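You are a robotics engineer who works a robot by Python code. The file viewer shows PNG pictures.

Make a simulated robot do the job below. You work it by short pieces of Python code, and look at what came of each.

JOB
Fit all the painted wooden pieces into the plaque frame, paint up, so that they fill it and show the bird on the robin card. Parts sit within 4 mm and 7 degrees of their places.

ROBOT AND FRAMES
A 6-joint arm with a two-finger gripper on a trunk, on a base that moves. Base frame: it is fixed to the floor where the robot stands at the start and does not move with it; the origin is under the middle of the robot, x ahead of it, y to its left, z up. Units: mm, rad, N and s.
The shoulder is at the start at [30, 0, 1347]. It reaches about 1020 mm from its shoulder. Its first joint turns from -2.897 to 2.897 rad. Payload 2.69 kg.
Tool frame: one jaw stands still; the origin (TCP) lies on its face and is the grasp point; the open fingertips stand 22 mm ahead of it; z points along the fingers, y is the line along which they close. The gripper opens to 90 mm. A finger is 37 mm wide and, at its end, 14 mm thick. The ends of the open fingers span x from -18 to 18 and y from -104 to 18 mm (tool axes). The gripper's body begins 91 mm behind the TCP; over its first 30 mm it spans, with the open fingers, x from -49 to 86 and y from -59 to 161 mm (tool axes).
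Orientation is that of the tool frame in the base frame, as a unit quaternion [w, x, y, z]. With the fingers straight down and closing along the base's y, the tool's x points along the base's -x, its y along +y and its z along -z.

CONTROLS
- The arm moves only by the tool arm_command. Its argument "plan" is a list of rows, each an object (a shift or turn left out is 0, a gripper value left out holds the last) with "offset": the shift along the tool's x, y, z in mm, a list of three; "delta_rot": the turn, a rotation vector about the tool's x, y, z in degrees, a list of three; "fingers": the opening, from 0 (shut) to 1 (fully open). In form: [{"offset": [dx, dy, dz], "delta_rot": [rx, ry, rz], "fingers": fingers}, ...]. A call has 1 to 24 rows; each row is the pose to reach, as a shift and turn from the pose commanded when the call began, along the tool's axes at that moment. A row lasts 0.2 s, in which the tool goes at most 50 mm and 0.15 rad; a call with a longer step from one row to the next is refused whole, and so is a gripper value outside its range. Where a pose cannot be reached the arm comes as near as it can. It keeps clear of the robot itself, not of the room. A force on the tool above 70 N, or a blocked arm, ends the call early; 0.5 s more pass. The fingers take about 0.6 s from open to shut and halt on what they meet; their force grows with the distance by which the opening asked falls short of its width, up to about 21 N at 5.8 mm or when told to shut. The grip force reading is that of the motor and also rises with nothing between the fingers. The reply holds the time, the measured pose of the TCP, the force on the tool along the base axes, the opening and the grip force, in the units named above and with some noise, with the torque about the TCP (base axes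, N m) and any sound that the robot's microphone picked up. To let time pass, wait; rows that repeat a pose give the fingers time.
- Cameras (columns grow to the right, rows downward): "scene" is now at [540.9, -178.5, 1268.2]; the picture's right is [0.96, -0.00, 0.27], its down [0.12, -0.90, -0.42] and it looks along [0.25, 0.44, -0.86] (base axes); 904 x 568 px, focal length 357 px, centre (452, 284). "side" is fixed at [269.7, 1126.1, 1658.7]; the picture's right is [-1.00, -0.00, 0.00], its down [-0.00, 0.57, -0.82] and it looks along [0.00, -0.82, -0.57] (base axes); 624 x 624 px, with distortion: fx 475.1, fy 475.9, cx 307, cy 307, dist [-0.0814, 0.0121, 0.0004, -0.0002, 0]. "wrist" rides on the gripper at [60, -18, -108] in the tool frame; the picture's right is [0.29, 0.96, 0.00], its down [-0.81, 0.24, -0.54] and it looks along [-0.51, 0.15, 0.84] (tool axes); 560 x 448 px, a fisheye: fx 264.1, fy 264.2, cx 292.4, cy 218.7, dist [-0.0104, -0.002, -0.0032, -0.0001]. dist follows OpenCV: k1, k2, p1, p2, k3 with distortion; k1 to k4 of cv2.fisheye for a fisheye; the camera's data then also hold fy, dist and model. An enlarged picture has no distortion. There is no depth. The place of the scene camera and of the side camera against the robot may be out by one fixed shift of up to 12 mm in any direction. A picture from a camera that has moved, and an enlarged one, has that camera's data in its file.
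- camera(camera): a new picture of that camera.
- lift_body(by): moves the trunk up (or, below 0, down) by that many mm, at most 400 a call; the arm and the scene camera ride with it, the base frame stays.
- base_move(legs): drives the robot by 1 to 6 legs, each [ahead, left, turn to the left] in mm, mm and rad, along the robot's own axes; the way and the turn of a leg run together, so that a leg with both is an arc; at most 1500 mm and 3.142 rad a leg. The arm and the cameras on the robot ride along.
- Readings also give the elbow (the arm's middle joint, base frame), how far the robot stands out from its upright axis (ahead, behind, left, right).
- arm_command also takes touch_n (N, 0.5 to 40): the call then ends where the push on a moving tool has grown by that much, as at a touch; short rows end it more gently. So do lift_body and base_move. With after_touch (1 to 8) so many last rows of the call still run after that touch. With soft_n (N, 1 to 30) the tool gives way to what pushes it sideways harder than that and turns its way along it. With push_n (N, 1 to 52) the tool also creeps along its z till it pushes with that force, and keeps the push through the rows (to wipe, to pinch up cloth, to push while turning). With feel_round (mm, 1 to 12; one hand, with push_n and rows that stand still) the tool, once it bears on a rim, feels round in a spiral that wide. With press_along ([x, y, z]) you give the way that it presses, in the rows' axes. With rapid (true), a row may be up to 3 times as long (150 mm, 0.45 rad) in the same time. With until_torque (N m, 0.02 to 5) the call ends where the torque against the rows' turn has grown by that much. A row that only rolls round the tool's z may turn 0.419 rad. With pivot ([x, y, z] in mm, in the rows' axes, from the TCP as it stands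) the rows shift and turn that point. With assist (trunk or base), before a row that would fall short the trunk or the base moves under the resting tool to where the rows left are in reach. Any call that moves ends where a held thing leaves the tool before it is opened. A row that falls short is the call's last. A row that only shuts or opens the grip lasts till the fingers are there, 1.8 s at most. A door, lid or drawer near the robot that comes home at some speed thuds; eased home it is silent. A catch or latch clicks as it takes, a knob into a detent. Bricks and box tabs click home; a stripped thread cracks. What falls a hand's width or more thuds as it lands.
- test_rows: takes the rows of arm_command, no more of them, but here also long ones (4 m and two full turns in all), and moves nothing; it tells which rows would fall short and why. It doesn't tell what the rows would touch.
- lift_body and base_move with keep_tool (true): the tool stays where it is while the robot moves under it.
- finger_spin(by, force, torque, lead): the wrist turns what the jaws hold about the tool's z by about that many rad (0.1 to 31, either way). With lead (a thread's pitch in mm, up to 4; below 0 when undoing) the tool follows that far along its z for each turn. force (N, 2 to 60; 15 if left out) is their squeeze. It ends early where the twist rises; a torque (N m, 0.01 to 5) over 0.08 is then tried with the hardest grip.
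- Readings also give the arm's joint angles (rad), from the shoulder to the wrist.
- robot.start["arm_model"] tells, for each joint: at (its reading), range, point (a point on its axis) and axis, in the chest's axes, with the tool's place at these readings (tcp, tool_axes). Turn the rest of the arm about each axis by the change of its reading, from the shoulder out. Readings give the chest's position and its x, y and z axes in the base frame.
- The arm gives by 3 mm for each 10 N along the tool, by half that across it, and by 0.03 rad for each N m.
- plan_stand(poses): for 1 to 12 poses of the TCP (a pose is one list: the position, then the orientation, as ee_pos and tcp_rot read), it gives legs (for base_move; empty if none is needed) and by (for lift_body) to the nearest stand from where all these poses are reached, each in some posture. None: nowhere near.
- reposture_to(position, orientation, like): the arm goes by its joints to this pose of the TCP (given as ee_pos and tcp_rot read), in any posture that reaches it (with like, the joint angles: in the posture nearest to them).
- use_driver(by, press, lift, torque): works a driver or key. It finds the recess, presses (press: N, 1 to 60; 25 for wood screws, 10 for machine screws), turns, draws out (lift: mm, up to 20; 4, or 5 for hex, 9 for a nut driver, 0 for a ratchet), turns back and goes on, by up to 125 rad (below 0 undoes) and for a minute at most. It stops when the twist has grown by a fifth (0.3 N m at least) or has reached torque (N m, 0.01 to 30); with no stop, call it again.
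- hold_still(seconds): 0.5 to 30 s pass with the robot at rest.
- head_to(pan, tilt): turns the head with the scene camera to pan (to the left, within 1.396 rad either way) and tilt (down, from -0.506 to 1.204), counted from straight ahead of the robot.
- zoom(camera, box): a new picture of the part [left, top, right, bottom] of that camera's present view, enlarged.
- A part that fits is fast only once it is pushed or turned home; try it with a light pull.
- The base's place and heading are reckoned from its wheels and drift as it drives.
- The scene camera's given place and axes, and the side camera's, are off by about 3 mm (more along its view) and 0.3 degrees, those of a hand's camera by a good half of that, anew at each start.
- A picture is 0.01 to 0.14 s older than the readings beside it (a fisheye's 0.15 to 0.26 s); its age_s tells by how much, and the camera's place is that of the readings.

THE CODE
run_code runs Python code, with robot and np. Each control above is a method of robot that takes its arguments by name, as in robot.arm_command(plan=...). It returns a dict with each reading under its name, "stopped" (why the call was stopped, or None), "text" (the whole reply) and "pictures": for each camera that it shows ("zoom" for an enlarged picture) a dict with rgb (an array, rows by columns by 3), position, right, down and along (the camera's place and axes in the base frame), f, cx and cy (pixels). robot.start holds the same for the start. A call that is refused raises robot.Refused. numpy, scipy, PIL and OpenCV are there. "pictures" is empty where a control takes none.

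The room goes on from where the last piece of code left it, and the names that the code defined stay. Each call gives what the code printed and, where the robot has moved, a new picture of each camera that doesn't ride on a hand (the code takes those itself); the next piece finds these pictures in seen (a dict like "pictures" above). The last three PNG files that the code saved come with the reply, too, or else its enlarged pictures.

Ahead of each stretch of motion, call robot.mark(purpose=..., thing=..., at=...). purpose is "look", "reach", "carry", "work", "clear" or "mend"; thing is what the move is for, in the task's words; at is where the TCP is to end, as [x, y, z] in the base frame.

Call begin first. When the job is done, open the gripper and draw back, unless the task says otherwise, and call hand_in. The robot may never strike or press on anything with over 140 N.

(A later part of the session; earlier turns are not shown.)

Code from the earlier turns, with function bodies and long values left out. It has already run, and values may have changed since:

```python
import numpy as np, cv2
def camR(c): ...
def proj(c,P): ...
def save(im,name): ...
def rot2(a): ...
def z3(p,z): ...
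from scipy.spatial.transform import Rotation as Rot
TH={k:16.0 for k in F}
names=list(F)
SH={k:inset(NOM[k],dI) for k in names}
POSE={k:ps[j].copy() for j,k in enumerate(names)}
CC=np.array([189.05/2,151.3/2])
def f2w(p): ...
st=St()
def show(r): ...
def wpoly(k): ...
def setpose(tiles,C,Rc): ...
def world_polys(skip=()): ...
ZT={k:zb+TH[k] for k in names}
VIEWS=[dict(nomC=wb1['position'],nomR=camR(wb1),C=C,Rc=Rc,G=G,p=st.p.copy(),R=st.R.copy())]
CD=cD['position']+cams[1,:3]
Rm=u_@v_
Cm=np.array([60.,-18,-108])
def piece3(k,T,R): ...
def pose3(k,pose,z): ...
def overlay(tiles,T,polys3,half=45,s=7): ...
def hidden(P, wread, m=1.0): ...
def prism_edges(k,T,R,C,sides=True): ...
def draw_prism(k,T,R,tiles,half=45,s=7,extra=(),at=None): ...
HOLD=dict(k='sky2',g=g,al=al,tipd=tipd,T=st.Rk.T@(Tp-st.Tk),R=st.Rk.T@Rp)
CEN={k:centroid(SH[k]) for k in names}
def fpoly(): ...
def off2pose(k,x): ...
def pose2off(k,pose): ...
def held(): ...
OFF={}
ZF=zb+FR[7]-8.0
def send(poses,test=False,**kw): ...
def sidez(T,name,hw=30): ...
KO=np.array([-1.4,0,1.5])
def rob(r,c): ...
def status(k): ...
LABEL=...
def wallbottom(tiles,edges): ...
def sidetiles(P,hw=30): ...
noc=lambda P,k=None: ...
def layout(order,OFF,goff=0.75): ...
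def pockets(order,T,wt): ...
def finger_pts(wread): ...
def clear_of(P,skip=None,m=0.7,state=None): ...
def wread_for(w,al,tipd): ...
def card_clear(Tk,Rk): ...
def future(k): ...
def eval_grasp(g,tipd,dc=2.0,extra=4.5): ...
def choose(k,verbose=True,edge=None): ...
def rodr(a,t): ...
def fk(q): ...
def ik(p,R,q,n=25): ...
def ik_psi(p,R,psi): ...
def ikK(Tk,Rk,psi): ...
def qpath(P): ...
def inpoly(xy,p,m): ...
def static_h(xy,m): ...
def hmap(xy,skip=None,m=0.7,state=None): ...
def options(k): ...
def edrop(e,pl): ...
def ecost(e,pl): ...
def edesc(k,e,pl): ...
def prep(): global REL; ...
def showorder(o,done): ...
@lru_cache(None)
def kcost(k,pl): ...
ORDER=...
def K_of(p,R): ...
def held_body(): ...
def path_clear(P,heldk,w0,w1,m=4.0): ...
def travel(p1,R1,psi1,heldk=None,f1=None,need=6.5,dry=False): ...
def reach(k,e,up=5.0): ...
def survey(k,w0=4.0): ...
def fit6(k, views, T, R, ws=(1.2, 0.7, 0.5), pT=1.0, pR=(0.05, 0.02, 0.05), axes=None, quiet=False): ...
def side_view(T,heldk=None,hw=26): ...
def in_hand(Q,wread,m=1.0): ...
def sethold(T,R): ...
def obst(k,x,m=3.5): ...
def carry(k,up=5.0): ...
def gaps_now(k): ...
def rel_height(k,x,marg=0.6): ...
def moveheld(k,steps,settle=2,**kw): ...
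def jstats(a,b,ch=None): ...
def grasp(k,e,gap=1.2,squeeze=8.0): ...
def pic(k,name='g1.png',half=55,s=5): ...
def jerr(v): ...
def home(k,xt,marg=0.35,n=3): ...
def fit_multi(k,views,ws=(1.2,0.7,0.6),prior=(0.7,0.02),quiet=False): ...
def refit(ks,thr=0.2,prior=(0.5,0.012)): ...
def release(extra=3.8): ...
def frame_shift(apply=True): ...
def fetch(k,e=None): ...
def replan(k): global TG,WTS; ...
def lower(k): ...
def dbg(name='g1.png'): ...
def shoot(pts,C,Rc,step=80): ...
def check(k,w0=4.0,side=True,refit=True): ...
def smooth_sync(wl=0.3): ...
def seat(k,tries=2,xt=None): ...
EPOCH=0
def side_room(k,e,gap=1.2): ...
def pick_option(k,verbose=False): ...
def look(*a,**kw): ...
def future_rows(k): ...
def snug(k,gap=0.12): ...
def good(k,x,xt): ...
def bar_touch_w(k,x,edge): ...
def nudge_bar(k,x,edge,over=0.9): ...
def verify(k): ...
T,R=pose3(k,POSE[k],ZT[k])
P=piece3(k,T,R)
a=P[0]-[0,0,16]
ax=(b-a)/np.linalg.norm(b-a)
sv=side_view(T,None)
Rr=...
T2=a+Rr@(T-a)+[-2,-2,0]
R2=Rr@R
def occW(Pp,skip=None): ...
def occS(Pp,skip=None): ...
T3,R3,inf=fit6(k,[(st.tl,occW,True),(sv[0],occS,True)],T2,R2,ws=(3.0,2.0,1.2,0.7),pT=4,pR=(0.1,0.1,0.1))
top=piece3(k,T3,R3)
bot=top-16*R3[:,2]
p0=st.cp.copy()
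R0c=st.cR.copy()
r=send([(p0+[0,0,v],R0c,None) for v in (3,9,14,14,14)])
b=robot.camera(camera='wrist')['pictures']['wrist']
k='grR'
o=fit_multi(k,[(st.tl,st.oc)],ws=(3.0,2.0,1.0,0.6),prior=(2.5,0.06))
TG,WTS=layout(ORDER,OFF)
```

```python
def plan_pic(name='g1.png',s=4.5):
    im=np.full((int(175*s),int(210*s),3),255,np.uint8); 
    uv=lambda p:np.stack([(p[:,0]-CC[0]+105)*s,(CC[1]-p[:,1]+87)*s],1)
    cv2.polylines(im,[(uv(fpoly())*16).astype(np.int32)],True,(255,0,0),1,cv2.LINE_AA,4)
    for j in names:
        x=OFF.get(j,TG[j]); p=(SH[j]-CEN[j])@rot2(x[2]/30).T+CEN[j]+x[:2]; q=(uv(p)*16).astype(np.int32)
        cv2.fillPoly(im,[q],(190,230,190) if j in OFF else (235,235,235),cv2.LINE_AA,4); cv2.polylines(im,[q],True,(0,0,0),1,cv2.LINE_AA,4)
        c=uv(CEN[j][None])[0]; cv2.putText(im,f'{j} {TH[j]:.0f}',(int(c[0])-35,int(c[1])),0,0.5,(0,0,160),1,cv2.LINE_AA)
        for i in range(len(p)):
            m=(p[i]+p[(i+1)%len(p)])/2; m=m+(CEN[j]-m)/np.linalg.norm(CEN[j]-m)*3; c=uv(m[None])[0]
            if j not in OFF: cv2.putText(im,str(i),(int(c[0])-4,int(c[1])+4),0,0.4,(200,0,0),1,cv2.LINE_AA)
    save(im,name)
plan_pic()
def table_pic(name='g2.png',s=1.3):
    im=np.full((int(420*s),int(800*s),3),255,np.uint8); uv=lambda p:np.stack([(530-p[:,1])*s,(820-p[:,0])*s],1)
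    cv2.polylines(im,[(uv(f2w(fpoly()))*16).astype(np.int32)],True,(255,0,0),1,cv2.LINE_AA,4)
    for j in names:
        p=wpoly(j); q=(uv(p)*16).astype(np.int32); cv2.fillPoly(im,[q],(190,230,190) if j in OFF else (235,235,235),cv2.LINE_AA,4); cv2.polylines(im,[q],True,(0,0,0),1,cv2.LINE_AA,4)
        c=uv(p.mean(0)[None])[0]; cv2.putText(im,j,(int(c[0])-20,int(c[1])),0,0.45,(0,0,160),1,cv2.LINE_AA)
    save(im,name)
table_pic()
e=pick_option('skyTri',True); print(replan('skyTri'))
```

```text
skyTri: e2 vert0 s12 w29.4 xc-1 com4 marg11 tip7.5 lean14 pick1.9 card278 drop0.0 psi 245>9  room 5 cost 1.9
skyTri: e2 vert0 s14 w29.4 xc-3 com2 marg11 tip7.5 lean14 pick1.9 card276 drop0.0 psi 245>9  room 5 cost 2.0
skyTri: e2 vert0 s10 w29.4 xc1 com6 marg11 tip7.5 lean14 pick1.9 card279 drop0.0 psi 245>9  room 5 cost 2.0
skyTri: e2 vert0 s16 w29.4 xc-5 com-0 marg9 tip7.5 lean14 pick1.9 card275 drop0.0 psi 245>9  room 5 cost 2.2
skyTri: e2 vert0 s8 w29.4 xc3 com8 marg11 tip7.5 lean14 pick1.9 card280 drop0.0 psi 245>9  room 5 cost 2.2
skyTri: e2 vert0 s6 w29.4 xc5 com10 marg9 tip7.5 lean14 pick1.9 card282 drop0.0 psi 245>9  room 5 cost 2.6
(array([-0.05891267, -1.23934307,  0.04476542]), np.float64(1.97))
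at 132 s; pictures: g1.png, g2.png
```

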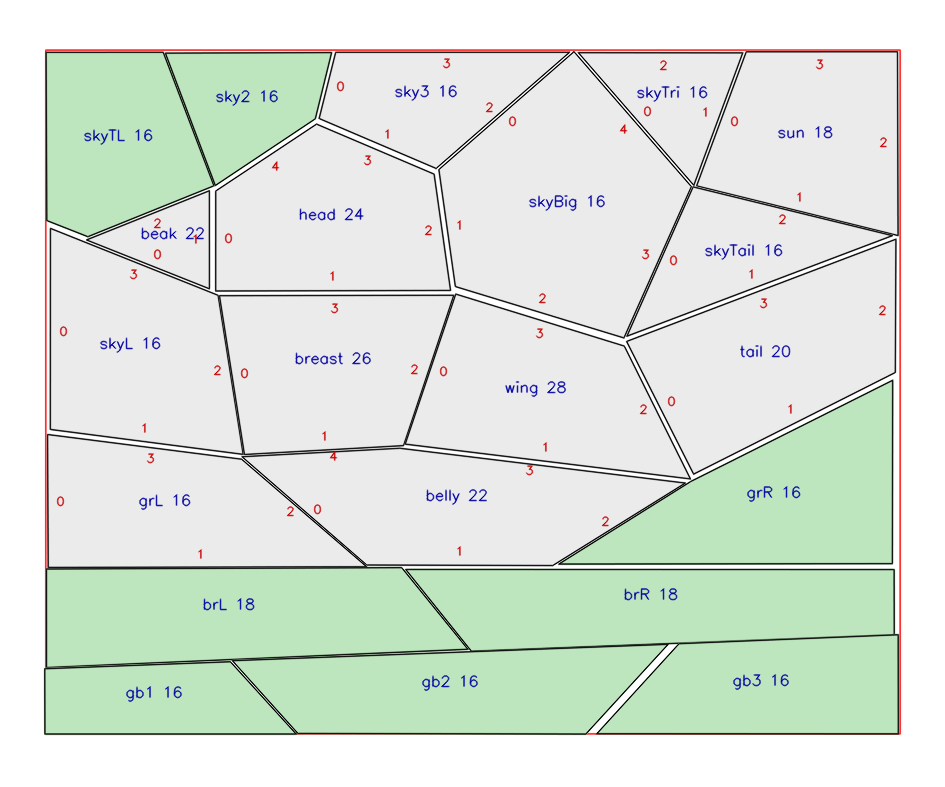

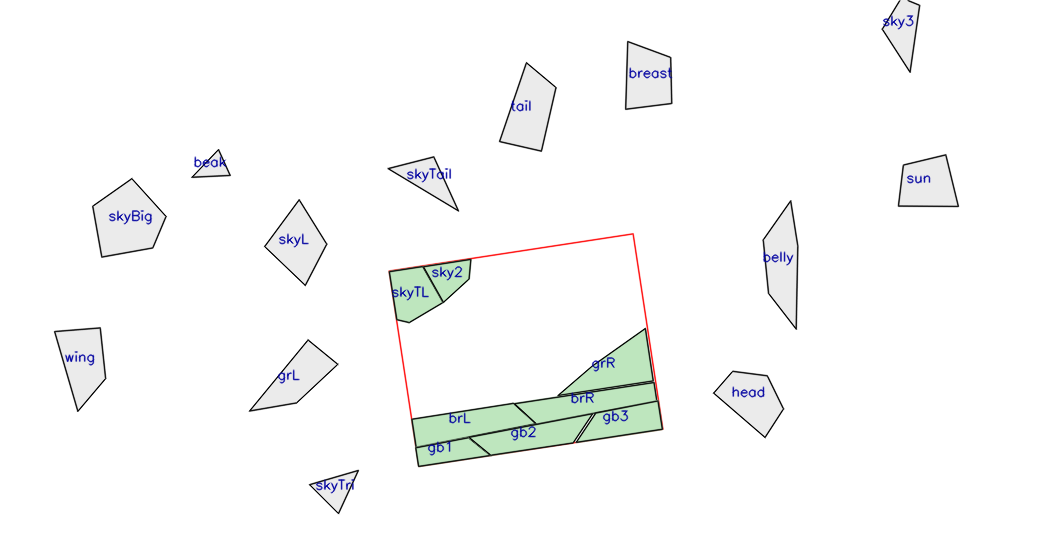

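```python
k='skyTri'; fetch(k); refit([j for j in OFF if j in st.res and len(st.res[j])>12])
```

```text
skyTri: e2 vert0 s12 w29.4 xc-1 com4 marg11 tip7.5 lean14 pick1.9 card278 drop0.0 psi 245>9  room 5 cost 1.9
travel rows 9 rapid False dpsi 30 zc+8 clear 13.3 card 252 q6min 1.07 lim 0.61
t 134.5 p [433.9, 264.7, 916.1] psi 244.76 tilt [ -5.95 -12.53] w 33.3 ff 0.0 F [0.2, -0.4, 0.5] stop None
look: off guess [-0.3  -0.1  -1.53] [-0.3  -0.13 -0.24] n 246 med 0.07 sd [0.02 0.02 0.04] nom [4.  4.8 6.7] {'fin': (4, 0.43)} 
  flat skyTri d [0.13 0.06] 0.20deg sd [0.03 0.03] 0.12 {0: (8, -0.02), 1: (6, -0.01), 2: (8, -0.01)}
t 137.0 p [432.4, 265.2, 898.8] psi 245.30 tilt [ -6.14 -12.05] w 28.2 ff 20.9 F [0.0, -0.7, -0.9] stop None
  expected w 28.7
look: off guess [ 0.04 -0.18  0.8 ] [0.22 0.19 0.2 ] n 207 med 0.05 sd [0.02 0.02 0.04] nom [3.5 5.3 7.5]  
  K err [ 0.12  0.33 -0.75] dz 0.80
  flat skyTri d [-0.36 -0.29] 0.07deg sd [0.03 0.05] 0.14 {0: (8, -0.01), 1: (6, -0.01)}
  fit6 skyTri d [ 0.31  0.   -0.4 ] [ 0.7 -1.3  0.3] sd [0.08 0.08 0.17] [0.8 0.6 0.4] {'w0': (8, -0.02), 'w1': (6, -0.01), 'wb0': (8, -0.06), 's1': (3, -0.0)}
  in K [[25.8, 1.7, 13.9], [0.4, -26.8, 6.3], [-10.6, 1.6, 13.3]]
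 insert at [-0.06 -1.24  0.04] clear 1.97 final [-0.06  0.11  0.01] hover 13.0
travel rows 20 rapid True dpsi -237 zc+35 clear 10.1 card 133 q6min 0.61 lim 0.61
t 141.6 p [621.3, 83.6, 919.1] psi 8.78 tilt [13.47  3.15] w 28.2 ff 20.4 F [0.4, 0.1, 0.7] stop None
look: off guess [-2.9  -1.69  0.4 ] [0.07 0.08 0.28] n 232 med 0.06 sd [0.02 0.03 0.03] nom [2.6 2.7 7. ]  
  frame shift [-0.04 -0.34] 0.08deg sd [0.03 0.06] med 0.063
  refit med 0.064
  fit6 skyTri d [ 0.05 -0.19  0.11] [-0.4 -0.1  0. ] sd [0.09 0.05 0.18] [0.4 0.2 0.2] {'w0': (8, 0.01), 'w1': (6, 0.01), 'wb0': (7, -0.01), 's1': (1, -1.64)}
 held skyTri off [ 1.16 -4.46  0.17] final [-0.06  0.11  0.01] bottom 13.2..13.4 tilt [-0.3 -0. ] finger 15.0 [('frame', 5.12), ('frame', 5.27)]
at 142 s; pictures: scene, side, g1.png, g2.png
```

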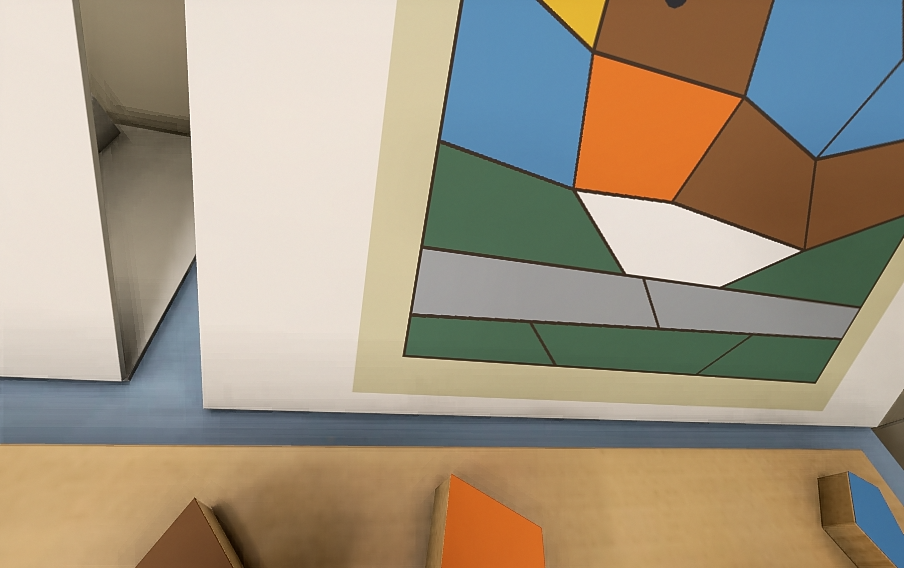

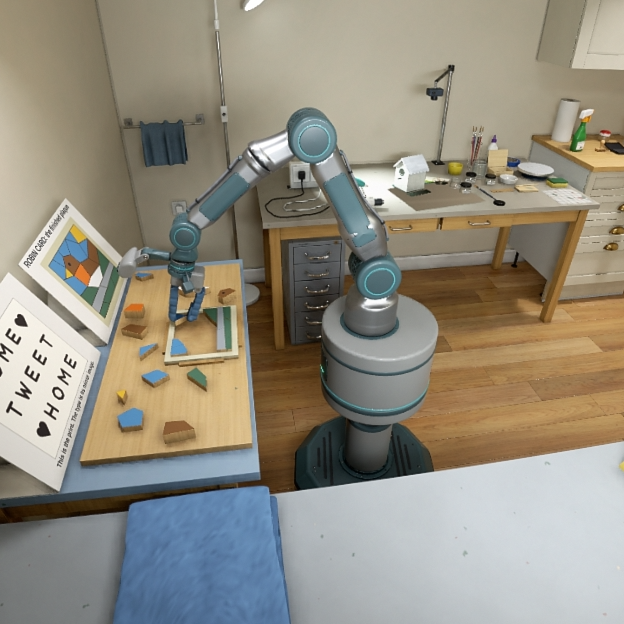

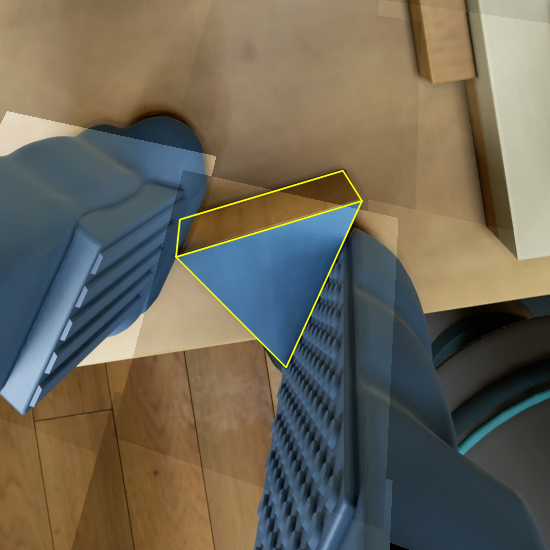

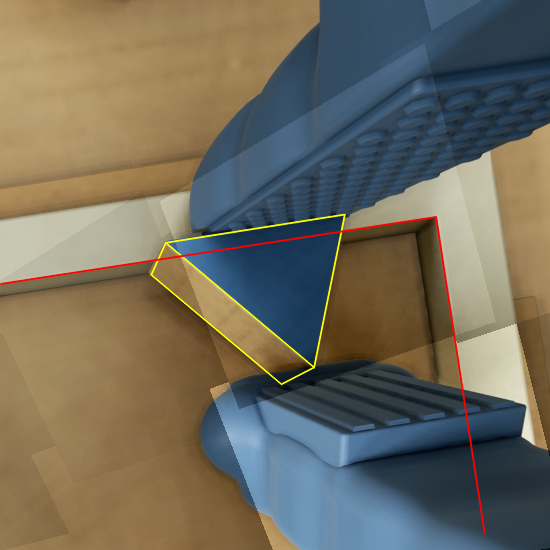

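```python
lower(k); seat(k)
```

```text
lower via [-0.1 -1.2  0. ] to [-0.1 -0.8  0. ] h 1.0 0.7 obstacle 0
t 143.1 p [624.8, 86.2, 906.1] psi 8.37 tilt [13.25  3.  ] w 28.2 ff 20.7 F [0.3, -0.2, 0.1] stop None
look: off guess [-0.68  1.59  1.78] [-0.2   0.09 -0.27] n 141 med 0.06 sd [0.03 0.03 0.04] nom [3.4 2.9 8.6]  
 held skyTri off [-1.59 -1.24 -0.1 ] final [-0.06  0.11  0.01] bottom 2.7..2.7 tilt [0.1 0.3] finger 4.2 [('frame', 2.05), ('frame', 1.87)]
Traceback (most recent call last):
  File "code111", line 1, in <module>
    lower(k); seat(k)
    ~~~~~^^^
RuntimeError: did not go down as planned
at 143 s; pictures: scene, side, 2061_zoom.png, 2062_zoom.png, 2063_zoom.png
```

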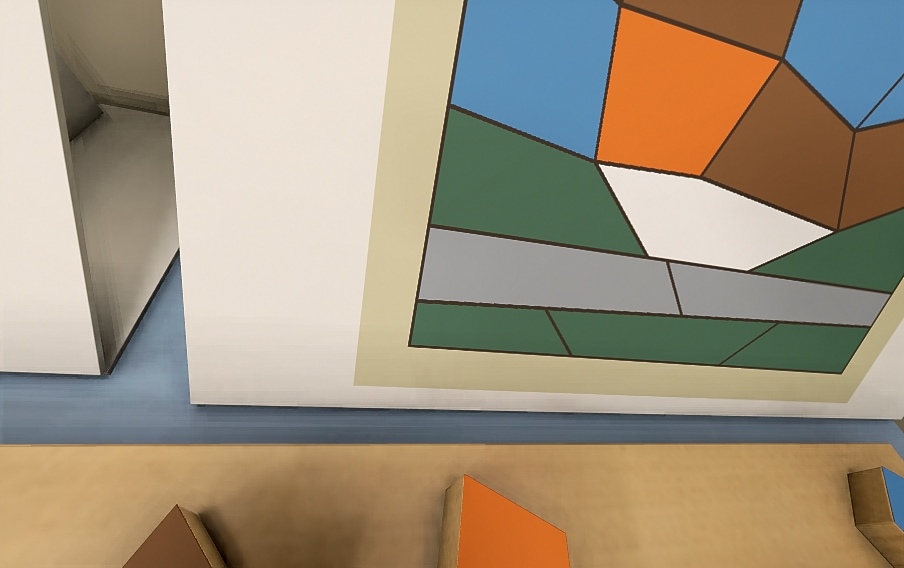

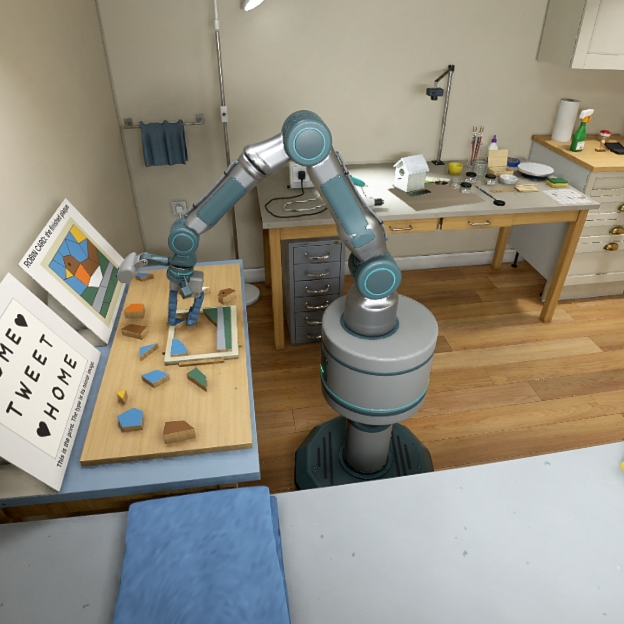

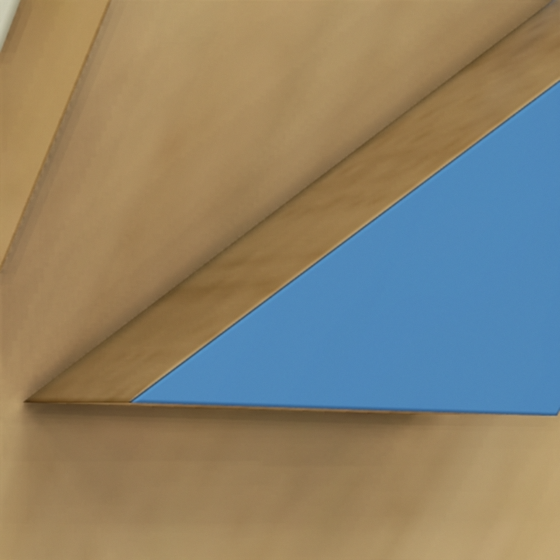

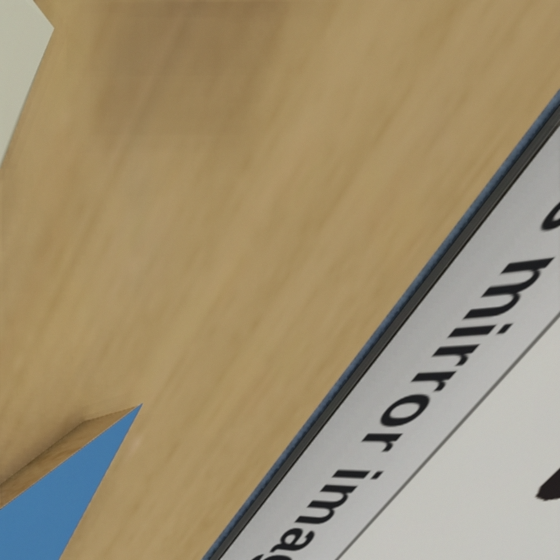

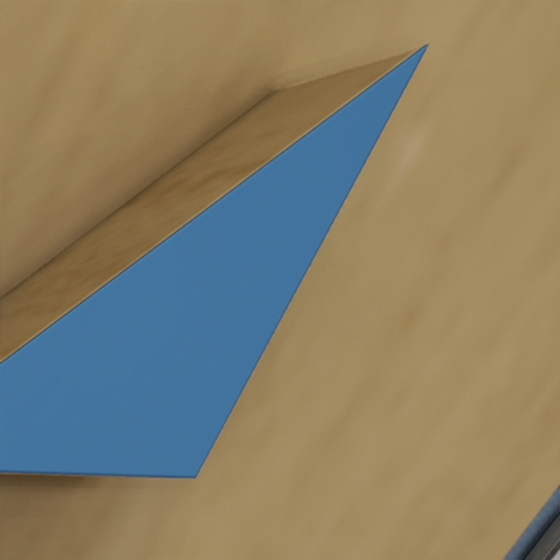

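```python
seat(k)
```

```text
takes 2.11 from the pieces to come 
t 144.2 p [627.5, 84.9, 904.1] psi 8.35 tilt [12.93  3.14] w 28.2 ff 21.3 F [-2.2, 0.7, 0.8] stop None
look: off guess [-0.63  0.29  0.82] [-0.05  0.23 -0.25] n 181 med 0.07 sd [0.02 0.03 0.03] nom [3.9 3.8 8.2]  
 held skyTri off [-0.23  0.06 -0.11] final [-0.06  0.11  0.01] bottom 0.9..1.0 tilt [0.2 0.1] finger 1.4 [('frame', 0.75), ('frame', 0.56)]
  takes 0.24 from the pieces to come 
t 145.4 p [625.9, 85.2, 903.4] psi 8.38 tilt [13.49  2.94] w 32.3 ff 0.0 F [-0.4, 0.3, 0.4] stop None
look: off guess [0.51 0.09 0.13] [ 0.01 -0.2  -0.2 ] n 180 med 0.06 sd [0.02 0.03 0.03] nom [3.4 3.1 8.2] {'belly': (6, 0.24)} 
  fit skyTri d [ 0.13 -0.56] 0.32deg sd [0.04 0.03] 0.14 {'w0': (8, -0.0), 'w1': (6, 0.0)}
  moved gb3 [ 0.32 -0.74 -0.03] -> [ 0.32 -1.07 -0.07] sd [0.03 0.08] n 16
  moved brL [-0.6  -1.    0.11] -> [-0.55 -1.04 -0.11] sd [0.07 0.05] n 16
  moved brR [-0.53 -1.34 -0.04] -> [-0.75 -1.58 -0.07] sd [0.02 0.05] n 36
  placed skyTri off [0.34 0.11 0.05] target [-0.06  0.11  0.01] gaps [('frame', 0.62), ('frame', 0.63)]
  lie: dz -0.14 tilt [-0.1  0.4] med 0.01 n 28
at 145 s; pictures: scene, side, g3.png
```

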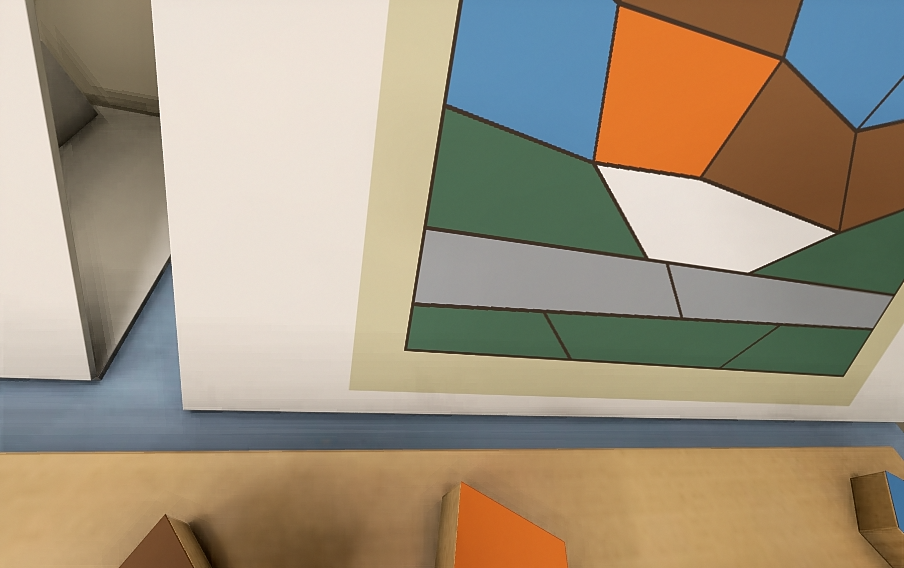

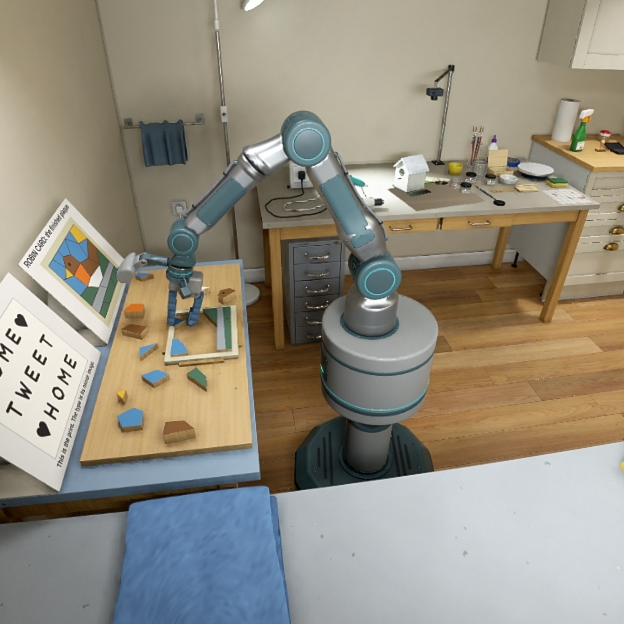

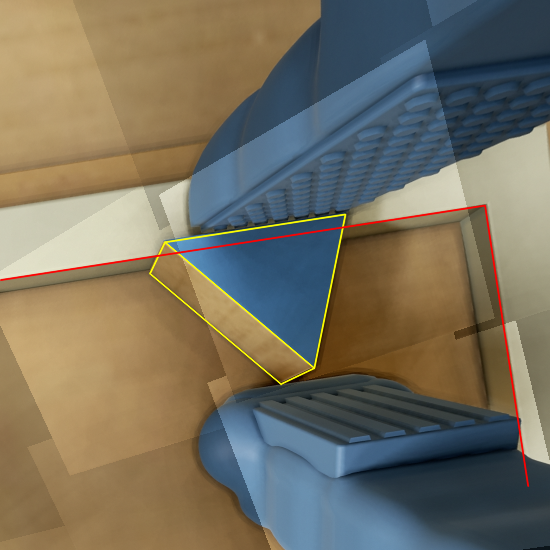

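```python
v=VIEWS[-1]
for j in v['G']:
    if j in('fin','fout') or j in OFF:
        I=v['G'][j][0]; r_=st.res[j]; print(j,{int(e):(int((I==e).sum()),round(float(np.median(r_[I==e])),2)) for e in sorted(set(I))})
print(world_polys()['fin'][0].round(1), st.tl[0]['position'])
T,R=pose3(k,POSE[k],ZT[k]); P=piece3(k,T,R); print(P.round(1))
fp=f2w(fpoly()); ex=[]
for z in (ZF,ZF+8):
    f3=z3(fp,z); ex+=[(np.array([a+(b-a)*u,a+(b-a)*(u+0.05)]),(255,0,0)) for a,b in zip(f3,np.roll(f3,-1,0)) for u in np.arange(0,1,0.1) if np.linalg.norm((a+(b-a)*u-T)[:2])<80]
at=P[np.argmax(P[:,1])]-[0,0,10]
zt=robot.zoom(camera='wrist',box=(lambda u:[u[0]-25,u[1]-25,u[0]+25,u[1]+25])(proj(st.base,at)))['pictures']['zoom']; tl=setpose([zt],st.tl[0]['position'],camR(st.tl[0]))
save(np.hstack([overlay(tl,at,[],10,30),draw_prism(k,T,R,tl,10,30,extra=ex,at=at)]),'g1.png')
```

```text
sky2 {1: (2, 0.06), 2: (2, 0.18), 3: (4, -0.15)}
grR {0: (6, 0.0), 3: (4, 0.03)}
brL {1: (4, 0.12), 2: (3, 0.01), 3: (5, 0.01)}
brR {0: (3, 0.11), 1: (13, 0.03), 3: (13, 0.05)}
gb2 {1: (3, -0.05), 2: (3, -0.01)}
gb3 {0: (3, -0.02), 1: (9, -0.02)}
fin {0: (9, 0.05), 1: (5, -0.11)}
fout {0: (6, 0.04), 1: (7, -0.41), 2: (12, 0.13)}
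[[611.7 230.8]
 [640.5  43.1]
 [490.3  20. ]
 [461.5 207.7]] [ 577.89103757  137.78447988 1014.7644943 ]
[[629.1 113.3 900.4]
 [603.9  83.5 900.4]
 [634.7  77.2 900.4]]
at 145 s; pictures: g1.png
```

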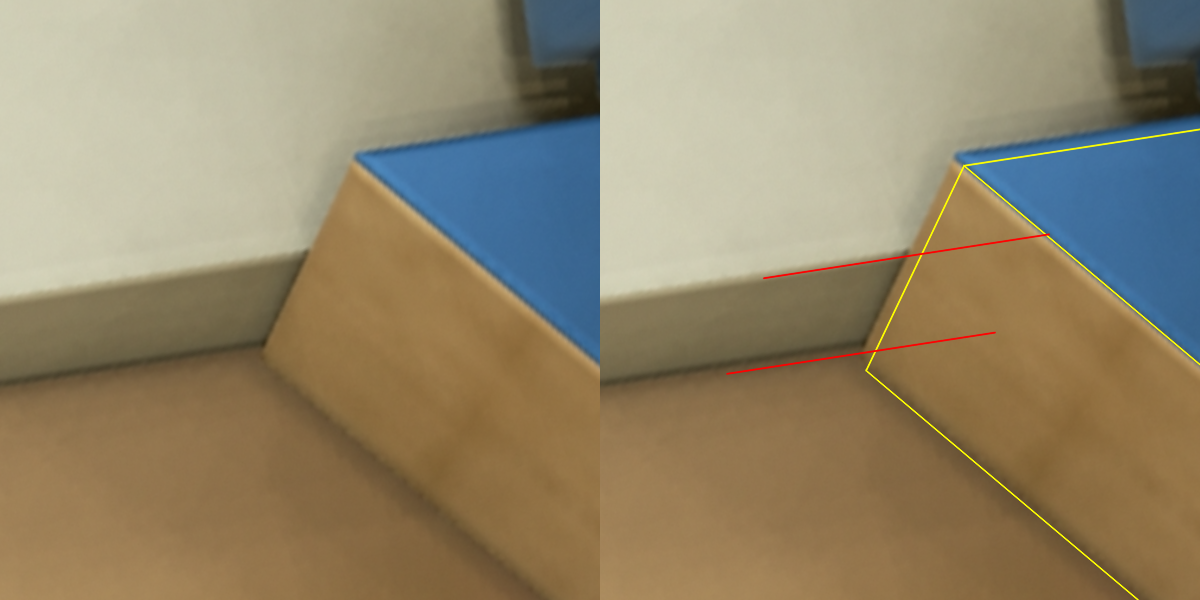

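```python
k='sun'; e=pick_option(k,True); print(replan(k)); fetch(k,e); refit([j for j in OFF if j in st.res and len(st.res[j])>12])
```

```text
sun: e1F vert0 s30 w39.6 xc-6 com8 marg8 tip9.5 lean8 pick4.9 card96 drop0.0 psi -0>-5  room 5 cost 2.3
sun: e1F vert0 s30 w39.6 xc-6 com8 marg8 tip7.5 lean11 pick4.7 card104 drop0.0 psi -0>-5  room 5 cost 2.4
sun: e1F vert0 s30 w39.6 xc-6 com8 marg8 tip5.5 lean13 pick4.4 card112 drop0.0 psi -0>-5  room 5 cost 3.0
sun: e1F vert0 s32 w39.6 xc-4 com10 marg10 tip9.5 lean8 pick4.9 card96 drop1.3 psi -0>-5  room 5 cost 3.9
sun: e1F vert0 s32 w39.6 xc-4 com10 marg10 tip7.5 lean11 pick4.7 card104 drop1.5 psi -0>-5  room 5 cost 4.2
sun: e1F vert0 s34 w39.6 xc-2 com12 marg10 tip11.5 lean6 pick5.1 card88 drop2.0 psi -0>-5  room 5 cost 4.2
(array([-1.31355414, -8.53270298, -0.10570857]), np.float64(1.9474513856696443))
travel rows 10 rapid False dpsi -9 zc+22 clear 6.9 card 105 q6min 0.58 lim 0.63
t 148.6 p [695.6, -191.1, 916.4] psi -0.67 tilt [8.09 0.12] w 43.8 ff 0.2 F [0.4, 0.4, -0.3] stop None
look: off guess [-0.08  2.82  0.35] [ 0.62  0.43 -0.04] n 49 med 0.04 sd [0.04 0.09 0.11] nom [4.8 1.5 8.1]  
  flat sun d [ 0.09 -0.08] -0.08deg sd [0.02 0.02] 0.09 {0: (7, 0.02), 1: (10, 0.08), 2: (9, 0.02), 3: (7, 0.11)}
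t 150.9 p [697.3, -194.2, 897.7] psi -0.59 tilt [ 8.4  -0.86] w 39.0 ff 17.0 F [-0.2, 0.3, 0.2] stop None
  expected w 39.3
look: off guess [-0.1   2.25 -0.12] [ 0.73 -0.45  0.08] n 10 med 0.01 sd [3.17 1.26 4.06] nom [2.7 1.8 8.6]  BAD
  K err [ 2.28 -0.14  0.09] dz -0.10
  flat sun d [ 1.28 -0.01] -0.01deg sd [0.02 0.03] 0.10 {0: (7, -0.39), 1: (10, -0.02), 2: (8, -0.07), 3: (5, -0.01)}
  fit6 sun d [-0.38  0.03  0.35] [0.1 0.9 0. ] sd [0.04 0.02 0.1 ] [0.3 0.1 0.1] {'w0': (7, -0.02), 'w1': (10, 0.01), 'w2': (8, -0.02), 'w3': (5, 0.09), 'wb0': (7, -0.06), 's0': (7, -0.01), 's1': (2, 0.36), 's2': (1, 0.5), 's3': (5, -0.35)}
  in K [[24.3, -5.3, 10.1], [27.9, -35.7, 5.3], [-17.0, -35.9, 5.6], [-7.5, 2.3, 11.5]]
 insert at [-1.31 -8.53 -0.11] clear 1.95 final [ 0.22  0.3  -0.02] hover 21.0
travel rows 10 rapid False dpsi -4 zc+31 clear 9.1 card 99 q6min 0.75 lim 0.72
t 154.4 p [624.7, 44.0, 923.9] psi -5.43 tilt [ 8.87 -2.13] w 39.0 ff 16.8 F [0.1, 0.1, 0.1] stop None
look: off guess [ 0.29 -3.04  0.81] [-1.    0.06 -0.27] n 150 med 0.07 sd [0.04 0.04 0.05] nom [ 2.7  4.8 10.3] {'breast': (12, 0.24), 'grR': (14, 0.21)} 
  fit6 sun d [-0.06 -1.79 -0.32] [-0.1 -0.5 -0. ] sd [0.13 0.03 0.17] [0.4 0.3 0.1] {'w0': (7, 1.67), 'w1': (10, 0.04), 'w2': (5, 0.01), 's1': (3, 8.99)}
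 held sun off [  2.19 -10.38  -0.22] final [ 0.22  0.3  -0.02] bottom 22.3..23.1 tilt [0.2 1.8] finger 19.9 [('skyTri', 5.8), ('skyTri', 6.08), ('frame', -1.46), ('frame', -1.62), ('frame', 11.24), ('frame', 11.02)]
  moved brL [-0.55 -1.04 -0.11] -> [-0.89 -1.44 -0.14] sd [0.08 0.06] n 19
  moved brR [-0.75 -1.58 -0.07] -> [-1.18 -2.02 -0.14] sd [0.02 0.05] n 41
  moved grR [-0.91 -0.7   0.  ] -> [-1.16 -1.4  -0.1 ] sd [0.05 0.08] n 20
  moved skyTri [0.34 0.11 0.05] -> [ 0.24  0.35 -0.  ] sd [0.03 0.03] n 22
at 154 s; pictures: scene, side, g1.png, g2.png
```

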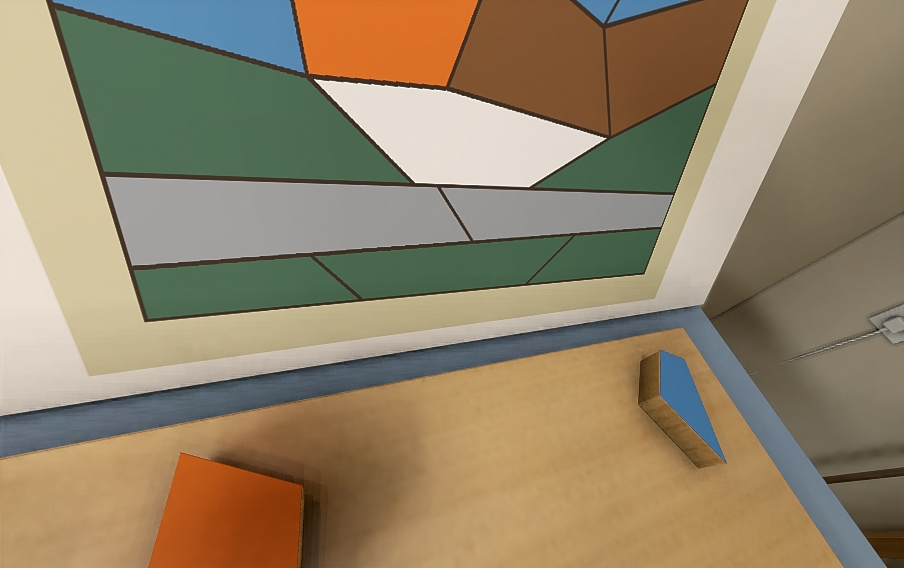

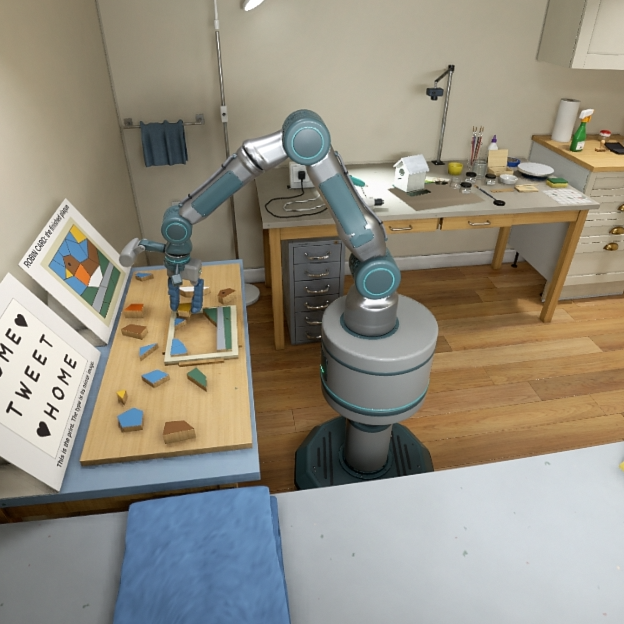

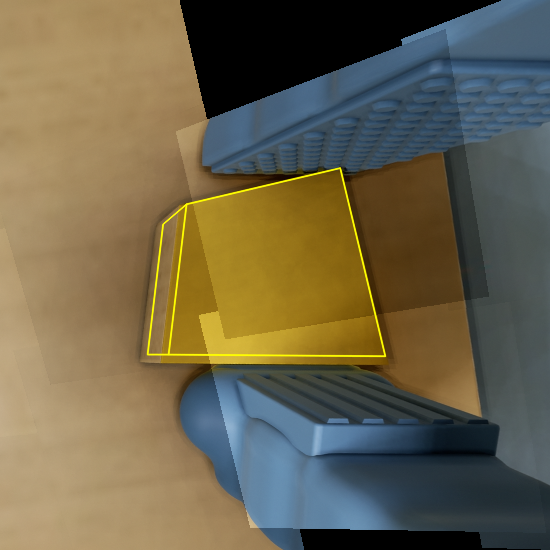

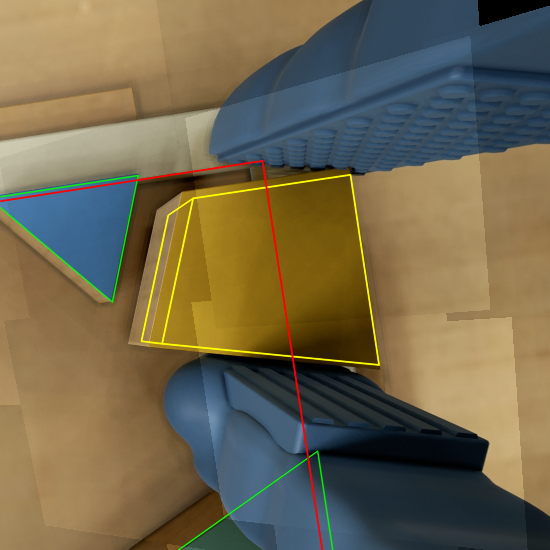

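```python
T,R=held(); u=proj(st.base,T); print(u)
zt=robot.zoom(camera='wrist',box=[u[0]-70,u[1]-70,u[0]+70,u[1]+70])['pictures']['zoom']; tl=setpose([zt],st.tl[0]['position'],camR(st.tl[0]))
im=zt['rgb'].copy()
for nm,a,b in prism_edges(k,T,R,tl[0]['position']):
    q=proj(tl[0],np.array([T+R@a,T+R@b]))-0.5; cv2.polylines(im,[(q*16).astype(np.int32)],False,(255,0,0),1,cv2.LINE_AA,4)
save(np.hstack([zt['rgb'],im]),'g1.png'); save(st.base['rgb'],'g2.png')
v=VIEWS[-1]
for j in v['G']:
    I=v['G'][j][0]; r_=st.res[j]; print(j,{int(e):(int((I==e).sum()),round(float(np.median(r_[I==e])),2)) for e in sorted(set(I))})
```

```text
[254.18729499 179.21825243]
skyTri {0: (6, 0.06), 1: (5, -0.07), 2: (6, -0.01)}
breast {0: (3, 0.2), 3: (9, -0.26)}
tail {0: (6, 0.16), 1: (9, 0.11), 3: (12, -0.02)}
grR {0: (7, 0.23), 2: (2, -0.24), 3: (5, -0.16)}
brL {1: (7, 0.03), 2: (3, 0.03), 3: (5, 0.08)}
brR {0: (3, 0.01), 1: (14, 0.05), 3: (15, 0.1)}
gb2 {2: (3, 0.15)}
gb3 {0: (3, -0.0), 1: (9, -0.03)}
fin {0: (6, 0.07)}
fout {2: (12, 0.07)}
at 154 s; pictures: g1.png, g2.png
```

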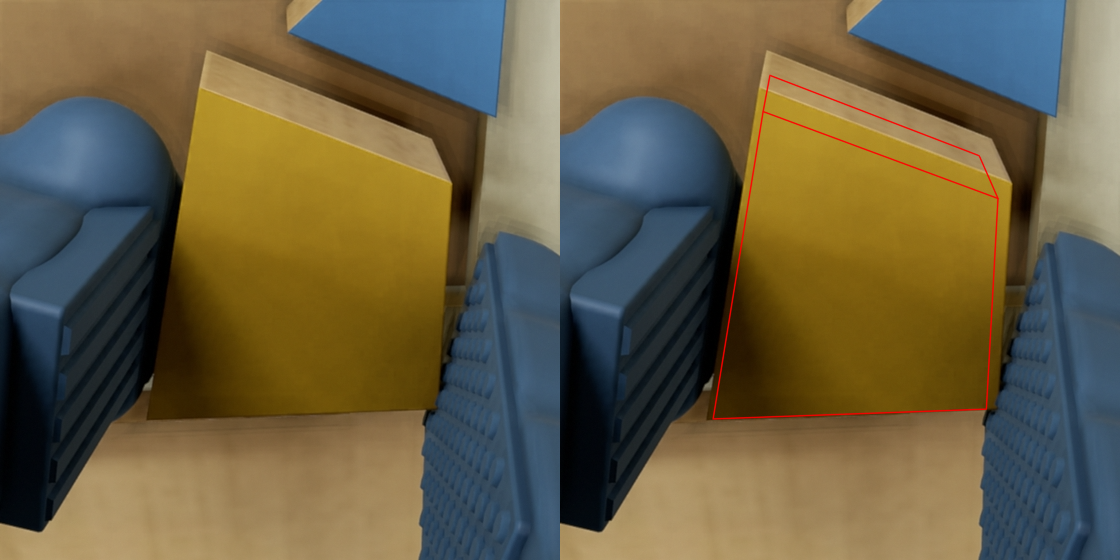

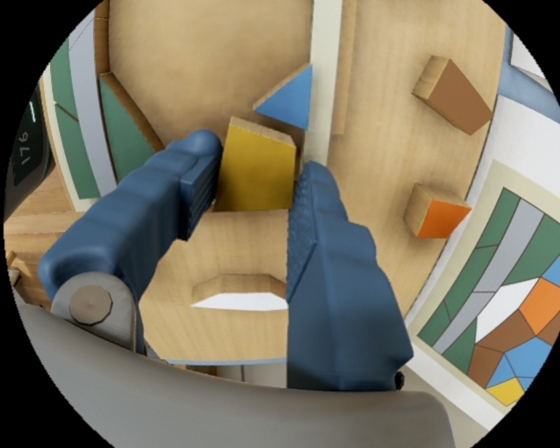

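```python
sv_=lambda M:(np.linalg.svd(M)[1]-1)
print('Rm',sv_(Rm),'Rk',sv_(st.Rk),'cR',sv_(st.cR),'dR',sv_(st.dR),'H',sv_(HOLD['R']))
for i,v in enumerate(VIEWS):
    if i>len(VIEWS)-45: print(i,'%.1e %.1e'%(np.abs(sv_(v['Rc'])).max(),np.abs(sv_(v['cR'])).max()), v['cp'].round(0), (v['C']-v['nomC']).round(1), (v['p']-v['cp']).round(1))
```

```text
Rm [ 0. -0. -0.] Rk [-0.00673163 -0.01270951 -0.01309638] cR [-0.00673163 -0.01270951 -0.01309638] dR [-0.01341795 -0.02525748 -0.02602124] H [-0.02665617 -0.04987703 -0.05136507]
27 1.9e-09 2.5e-10 [471. 174. 913.] [4.9 5.8 8.4] [-0.2 -1.9  0.3]
28 8.7e-09 6.6e-09 [468. 174. 904.] [5.6 6.1 6.7] [-1.1 -0.4 -1.6]
29 3.5e-08 2.0e-08 [467. 176. 904.] [5.4 6.5 8.1] [-0.2 -1.4 -0.5]
30 1.1e-07 5.9e-08 [466. 176. 904.] [5.7 5.1 9. ] [-0.1 -0.8  0.3]
31 2.3e-07 5.9e-08 [466. 176. 904.] [4.9 5.3 7.4] [-0.7  0.2 -1.2]
32 3.5e-07 5.9e-08 [642. -31. 915.] [3.5 5.3 8.1] [0.2 0.4 0.7]
33 8.0e-07 4.0e-07 [643. -32. 894.] [2.5 4.  7.5] [-1.3  1.3 -1.4]
34 4.0e-07 4.0e-07 [486. 134. 921.] [4.7 1.5 9.3] [ 0.9 -0.5  0.4]
35 3.2e-06 2.4e-06 [484. 137. 908.] [5.2 1.3 8.4] [ 0.1 -0.9 -0.7]
36 1.6e-06 1.6e-06 [484. 137. 906.] [5.2 1.9 8.5] [ 0.1 -0.2 -0.7]
37 1.6e-06 1.6e-06 [484. 137. 906.] [4.4 1.4 8.2] [-0.1  0.1 -0.9]
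38 1.6e-06 1.6e-06 [471. 414. 920.] [5.3 0.6 5.6] [-1.3  1.1 -1.1]
39 6.4e-06 3.2e-06 [472. 415. 901.] [ 4.  -0.   5.2] [0.3 1.  0.6]
40 3.2e-06 3.2e-06 [492. 167. 929.] [4.3 6.2 8.7] [-1.2  0.7 -1.5]
41 2.6e-05 1.9e-05 [490. 166. 912.] [4.  5.2 8.2] [-0.1 -0.1 -0.3]
42 1.3e-05 1.3e-05 [488. 166. 911.] [5.1 5.  7.4] [ 1.5 -1.3  0.5]
43 1.3e-05 1.3e-05 [488. 167. 911.] [5.2 4.1 6.4] [-0.9  0.4 -1.7]
44 1.3e-05 1.3e-05 [488. 167. 911.] [4.7 4.6 7.1] [-0.9  0.1 -2. ]
45 1.3e-05 1.3e-05 [ 547. -194.  919.] [4.4 2.7 8. ] [ 0.4 -1.3 -0.5]
46 5.1e-05 2.6e-05 [ 549. -194.  898.] [4.6 4.3 7.8] [-0.8 -0.9  0.4]
47 2.6e-05 2.6e-05 [510.  74. 927.] [4.5 7.7 7.9] [-1.  -0.7 -0.9]
48 2.1e-04 1.5e-04 [507.  72. 912.] [4. 6. 9.] [ 0.7 -0.5 -0.6]
49 1.0e-04 1.0e-04 [504.  73. 911.] [4.  6.8 7.5] [-0.9  0.4  0.9]
50 1.0e-04 1.0e-04 [504.  73. 911.] [4.6 5.9 8.6] [-0.4  0.3  0.1]
51 1.0e-04 1.0e-04 [504.  73. 911.] [4.3 5.9 8.5] [-0.7 -0.1 -0.1]
52 1.0e-04 1.0e-04 [ 589. -206.  921.] [2.  5.8 6. ] [-0.3 -1.8  0.3]
53 4.1e-04 2.1e-04 [ 590. -206.  901.] [1.4 8.4 8.4] [ 1.1 -1.  -0.6]
54 2.1e-04 2.1e-04 [529.  30. 929.] [5.5 7.1 8. ] [-1.8  0.6 -0.8]
55 1.6e-03 1.2e-03 [529.  27. 916.] [4.  6.8 7.7] [-0.7  0.3 -1.2]
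56 8.2e-04 8.2e-04 [526.  27. 914.] [2.8 5.3 8.4] [ 0.6  0.5 -1.6]
57 8.2e-04 8.2e-04 [526.  27. 914.] [2.5 5.9 8.4] [ 0.6  0.3 -1.8]
58 8.2e-04 8.2e-04 [526.  27. 914.] [3.7 6.7 8.3] [-0.7  1.   0.8]
59 8.2e-04 8.2e-04 [526.  27. 914.] [3.5 6.7 8.4] [-0.7  1.   0.8]
60 8.2e-04 8.2e-04 [526.  27. 928.] [3.2 6.2 8.8] [-0.6 -1.  -0.9]
61 8.2e-04 8.2e-04 [526.  27. 928.] [3.5 6.3 8.7] [-0.6 -1.  -0.9]
62 8.2e-04 8.2e-04 [434. 264. 918.] [4.  4.8 6.7] [ 0.2  1.  -1.5]
63 3.3e-03 1.6e-03 [434. 263. 900.] [3.5 5.3 7.5] [-1.5  1.8 -1.2]
64 1.6e-03 1.6e-03 [622.  84. 919.] [2.7 2.3 7. ] [-1.1 -0.3  0.4]
65 1.3e-02 9.8e-03 [626.  86. 906.] [3.4 2.9 8.6] [-1.1  0.5  0. ]
66 6.6e-03 6.6e-03 [628.  85. 904.] [3.9 3.8 8.2] [-0.4  0.2 -0.1]
67 6.6e-03 6.6e-03 [628.  85. 904.] [3.4 3.1 8.2] [-2.   0.5 -0.8]
68 6.6e-03 6.6e-03 [ 698. -195.  916.] [4.8 1.5 8.1] [-2.7  3.5  0.1]
69 2.6e-02 1.3e-02 [ 699. -197.  898.] [2.7 1.8 8.6] [-1.4  3.2 -0.2]
70 1.3e-02 1.3e-02 [626.  46. 925.] [ 2.7  4.8 10.3] [-1.3 -1.6 -1. ]
at 154 s; pictures: none, as the robot has not moved
```

```python
src='''
def orth(M): U,_,Vt=np.linalg.svd(M); return U@Vt
def Kpose(C,Rc):
    R=orth(Rc.T@Rm); return C-R@Cm,R
def sync(C,Rc):
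    st.Tk,st.Rk=Kpose(C,Rc); st.dp=st.Tk-st.Rk@KO-st.cp; st.dR=orth(st.Rk@st.cR.T)
def cmd_for(Tk,Rk): Rk=orth(Rk); return Tk-Rk@KO-st.dp, orth(st.dR.T@Rk)
def guessK():
    Rk=orth(st.dR@st.cR); return st.cp+st.dp+Rk@KO,Rk
def sethold(T,R): HOLD['T'],HOLD['R']=st.Rk.T@(T-st.Tk),orth(st.Rk.T@R)
'''
open('libV.py','w').write(src); exec(src)
st.cR=orth(st.cR); st.dR=orth(st.dR); st.Rk=orth(st.Rk); HOLD['R']=orth(HOLD['R']); HOLD.pop('0',None); EPOCH+=1
for j,x in dict(brL=(-0.6,-1.0,0.11),brR=(-0.53,-1.34,-0.04),grR=(-0.91,-0.7,0),gb3=(0.32,-0.74,-0.03),skyTri=(0.3,0.4,0)).items():
    OFF[j]=np.array(x,float); POSE[j]=off2pose(j,OFF[j])
look(heldk=k,w0=4.0); look(heldk=k,w0=2.0,guess=(st.Tk,st.Rk))
T,R=held(); T,R,inf=fit6(k,[(st.tl,st.oc,True),side_view(T,k)],T,R,ws=(4,3,2,1.2,0.7,0.5),pT=4,pR=(0.06,0.03,0.06)); sethold(T,R)
T,R,inf=fit6(k,[(st.tl,st.oc,True),side_view(T,k)],T,R); sethold(T,R)
print(((piece3(k,T,R)-st.Tk)@st.Rk).round(1).tolist()); st.last=gaps_now(k); pic(k,'g1.png')
refit([j for j in OFF if j in st.res and len(st.res[j])>12])
v=VIEWS[-1]
for j in v['G']:
    I=v['G'][j][0]; r_=st.res[j]; print(j,{int(e):(int((I==e).sum()),round(float(np.median(r_[I==e])),2)) for e in sorted(set(I))})
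```

```text
look: off guess [ 0.46 -0.91 -1.72] [ 0.09 -0.03  0.05] n 217 med 0.07 sd [0.03 0.03 0.03] nom [2.6 4.4 9.3] {'breast': (27, 0.25)} 
  frame shift [0.28 0.01] 0.04deg sd [0.05 0.06] med 0.067
look: off guess [-0. -0.  0.] [ 0. -0.  0.] n 217 med 0.07 sd [0.03 0.03 0.03] nom [2.6 4.4 9.3] {'breast': (27, 0.26)} 
  frame shift [0.28 0.01] 0.04deg sd [0.05 0.06] med 0.067
  fit6 sun d [ 1.82 -0.15 -1.1 ] [0.1 0.8 0.1] sd [0.04 0.02 0.09] [0.3 0.1 0.1] {'w0': (7, 0.01), 'w1': (10, -0.0), 'w2': (8, -0.02), 'w3': (5, -0.0), 'wb0': (7, -0.03), 's0': (7, -0.12), 's1': (2, 0.06), 's2': (7, 0.17), 's3': (5, -0.16)}
  fit6 sun d [-0.03  0.    0.1 ] [-0.1 -0.1 -0. ] sd [0.04 0.02 0.09] [0.3 0.1 0.1] {'w0': (7, 0.0), 'w1': (10, 0.0), 'w2': (8, -0.01), 'w3': (5, 0.02), 'wb0': (7, -0.01), 's0': (7, -0.09), 's1': (2, 0.17), 's2': (7, 0.1), 's3': (5, -0.23)}
[[26.3, -6.2, 8.4], [30.0, -37.4, 3.5], [-16.1, -37.5, 3.9], [-6.3, 1.7, 9.9]]
 held sun off [ 0.93 -9.85 -0.22] final [ 0.22  0.3  -0.02] bottom 21.0..21.5 tilt [-0.   0.7] finger 18.0 [('skyTri', 4.61), ('skyTri', 4.84), ('frame', -0.21), ('frame', -0.36), ('frame', 10.71), ('frame', 10.5)]
  moved skyTri [0.3 0.4 0. ] -> [0.24 0.17 0.04] sd [0.02 0.03] n 22
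skyTri {0: (6, 0.18), 1: (5, 0.02), 2: (6, -0.26)}
breast {0: (6, 0.29), 1: (6, 0.26), 2: (6, 0.32), 3: (9, -0.05)}
tail {0: (6, 0.24), 1: (9, 0.06), 2: (5, 0.16), 3: (12, -0.03)}
belly {0: (1, -0.13), 1: (7, -0.0), 2: (6, 0.18), 3: (11, 0.13), 4: (2, 0.16)}
grR {0: (8, -0.0), 2: (2, 0.09), 3: (5, -0.02)}
brL {1: (6, 0.11), 2: (3, 0.07), 3: (4, 0.02)}
brR {0: (3, 0.06), 1: (14, 0.02), 3: (15, 0.09)}
gb2 {1: (9, -0.03), 2: (3, 0.03)}
gb3 {0: (3, -0.08), 1: (9, -0.02)}
fin {0: (6, 0.04)}
fout {0: (12, 0.04), 2: (12, 0.09)}
at 154 s; pictures: g1.png
```

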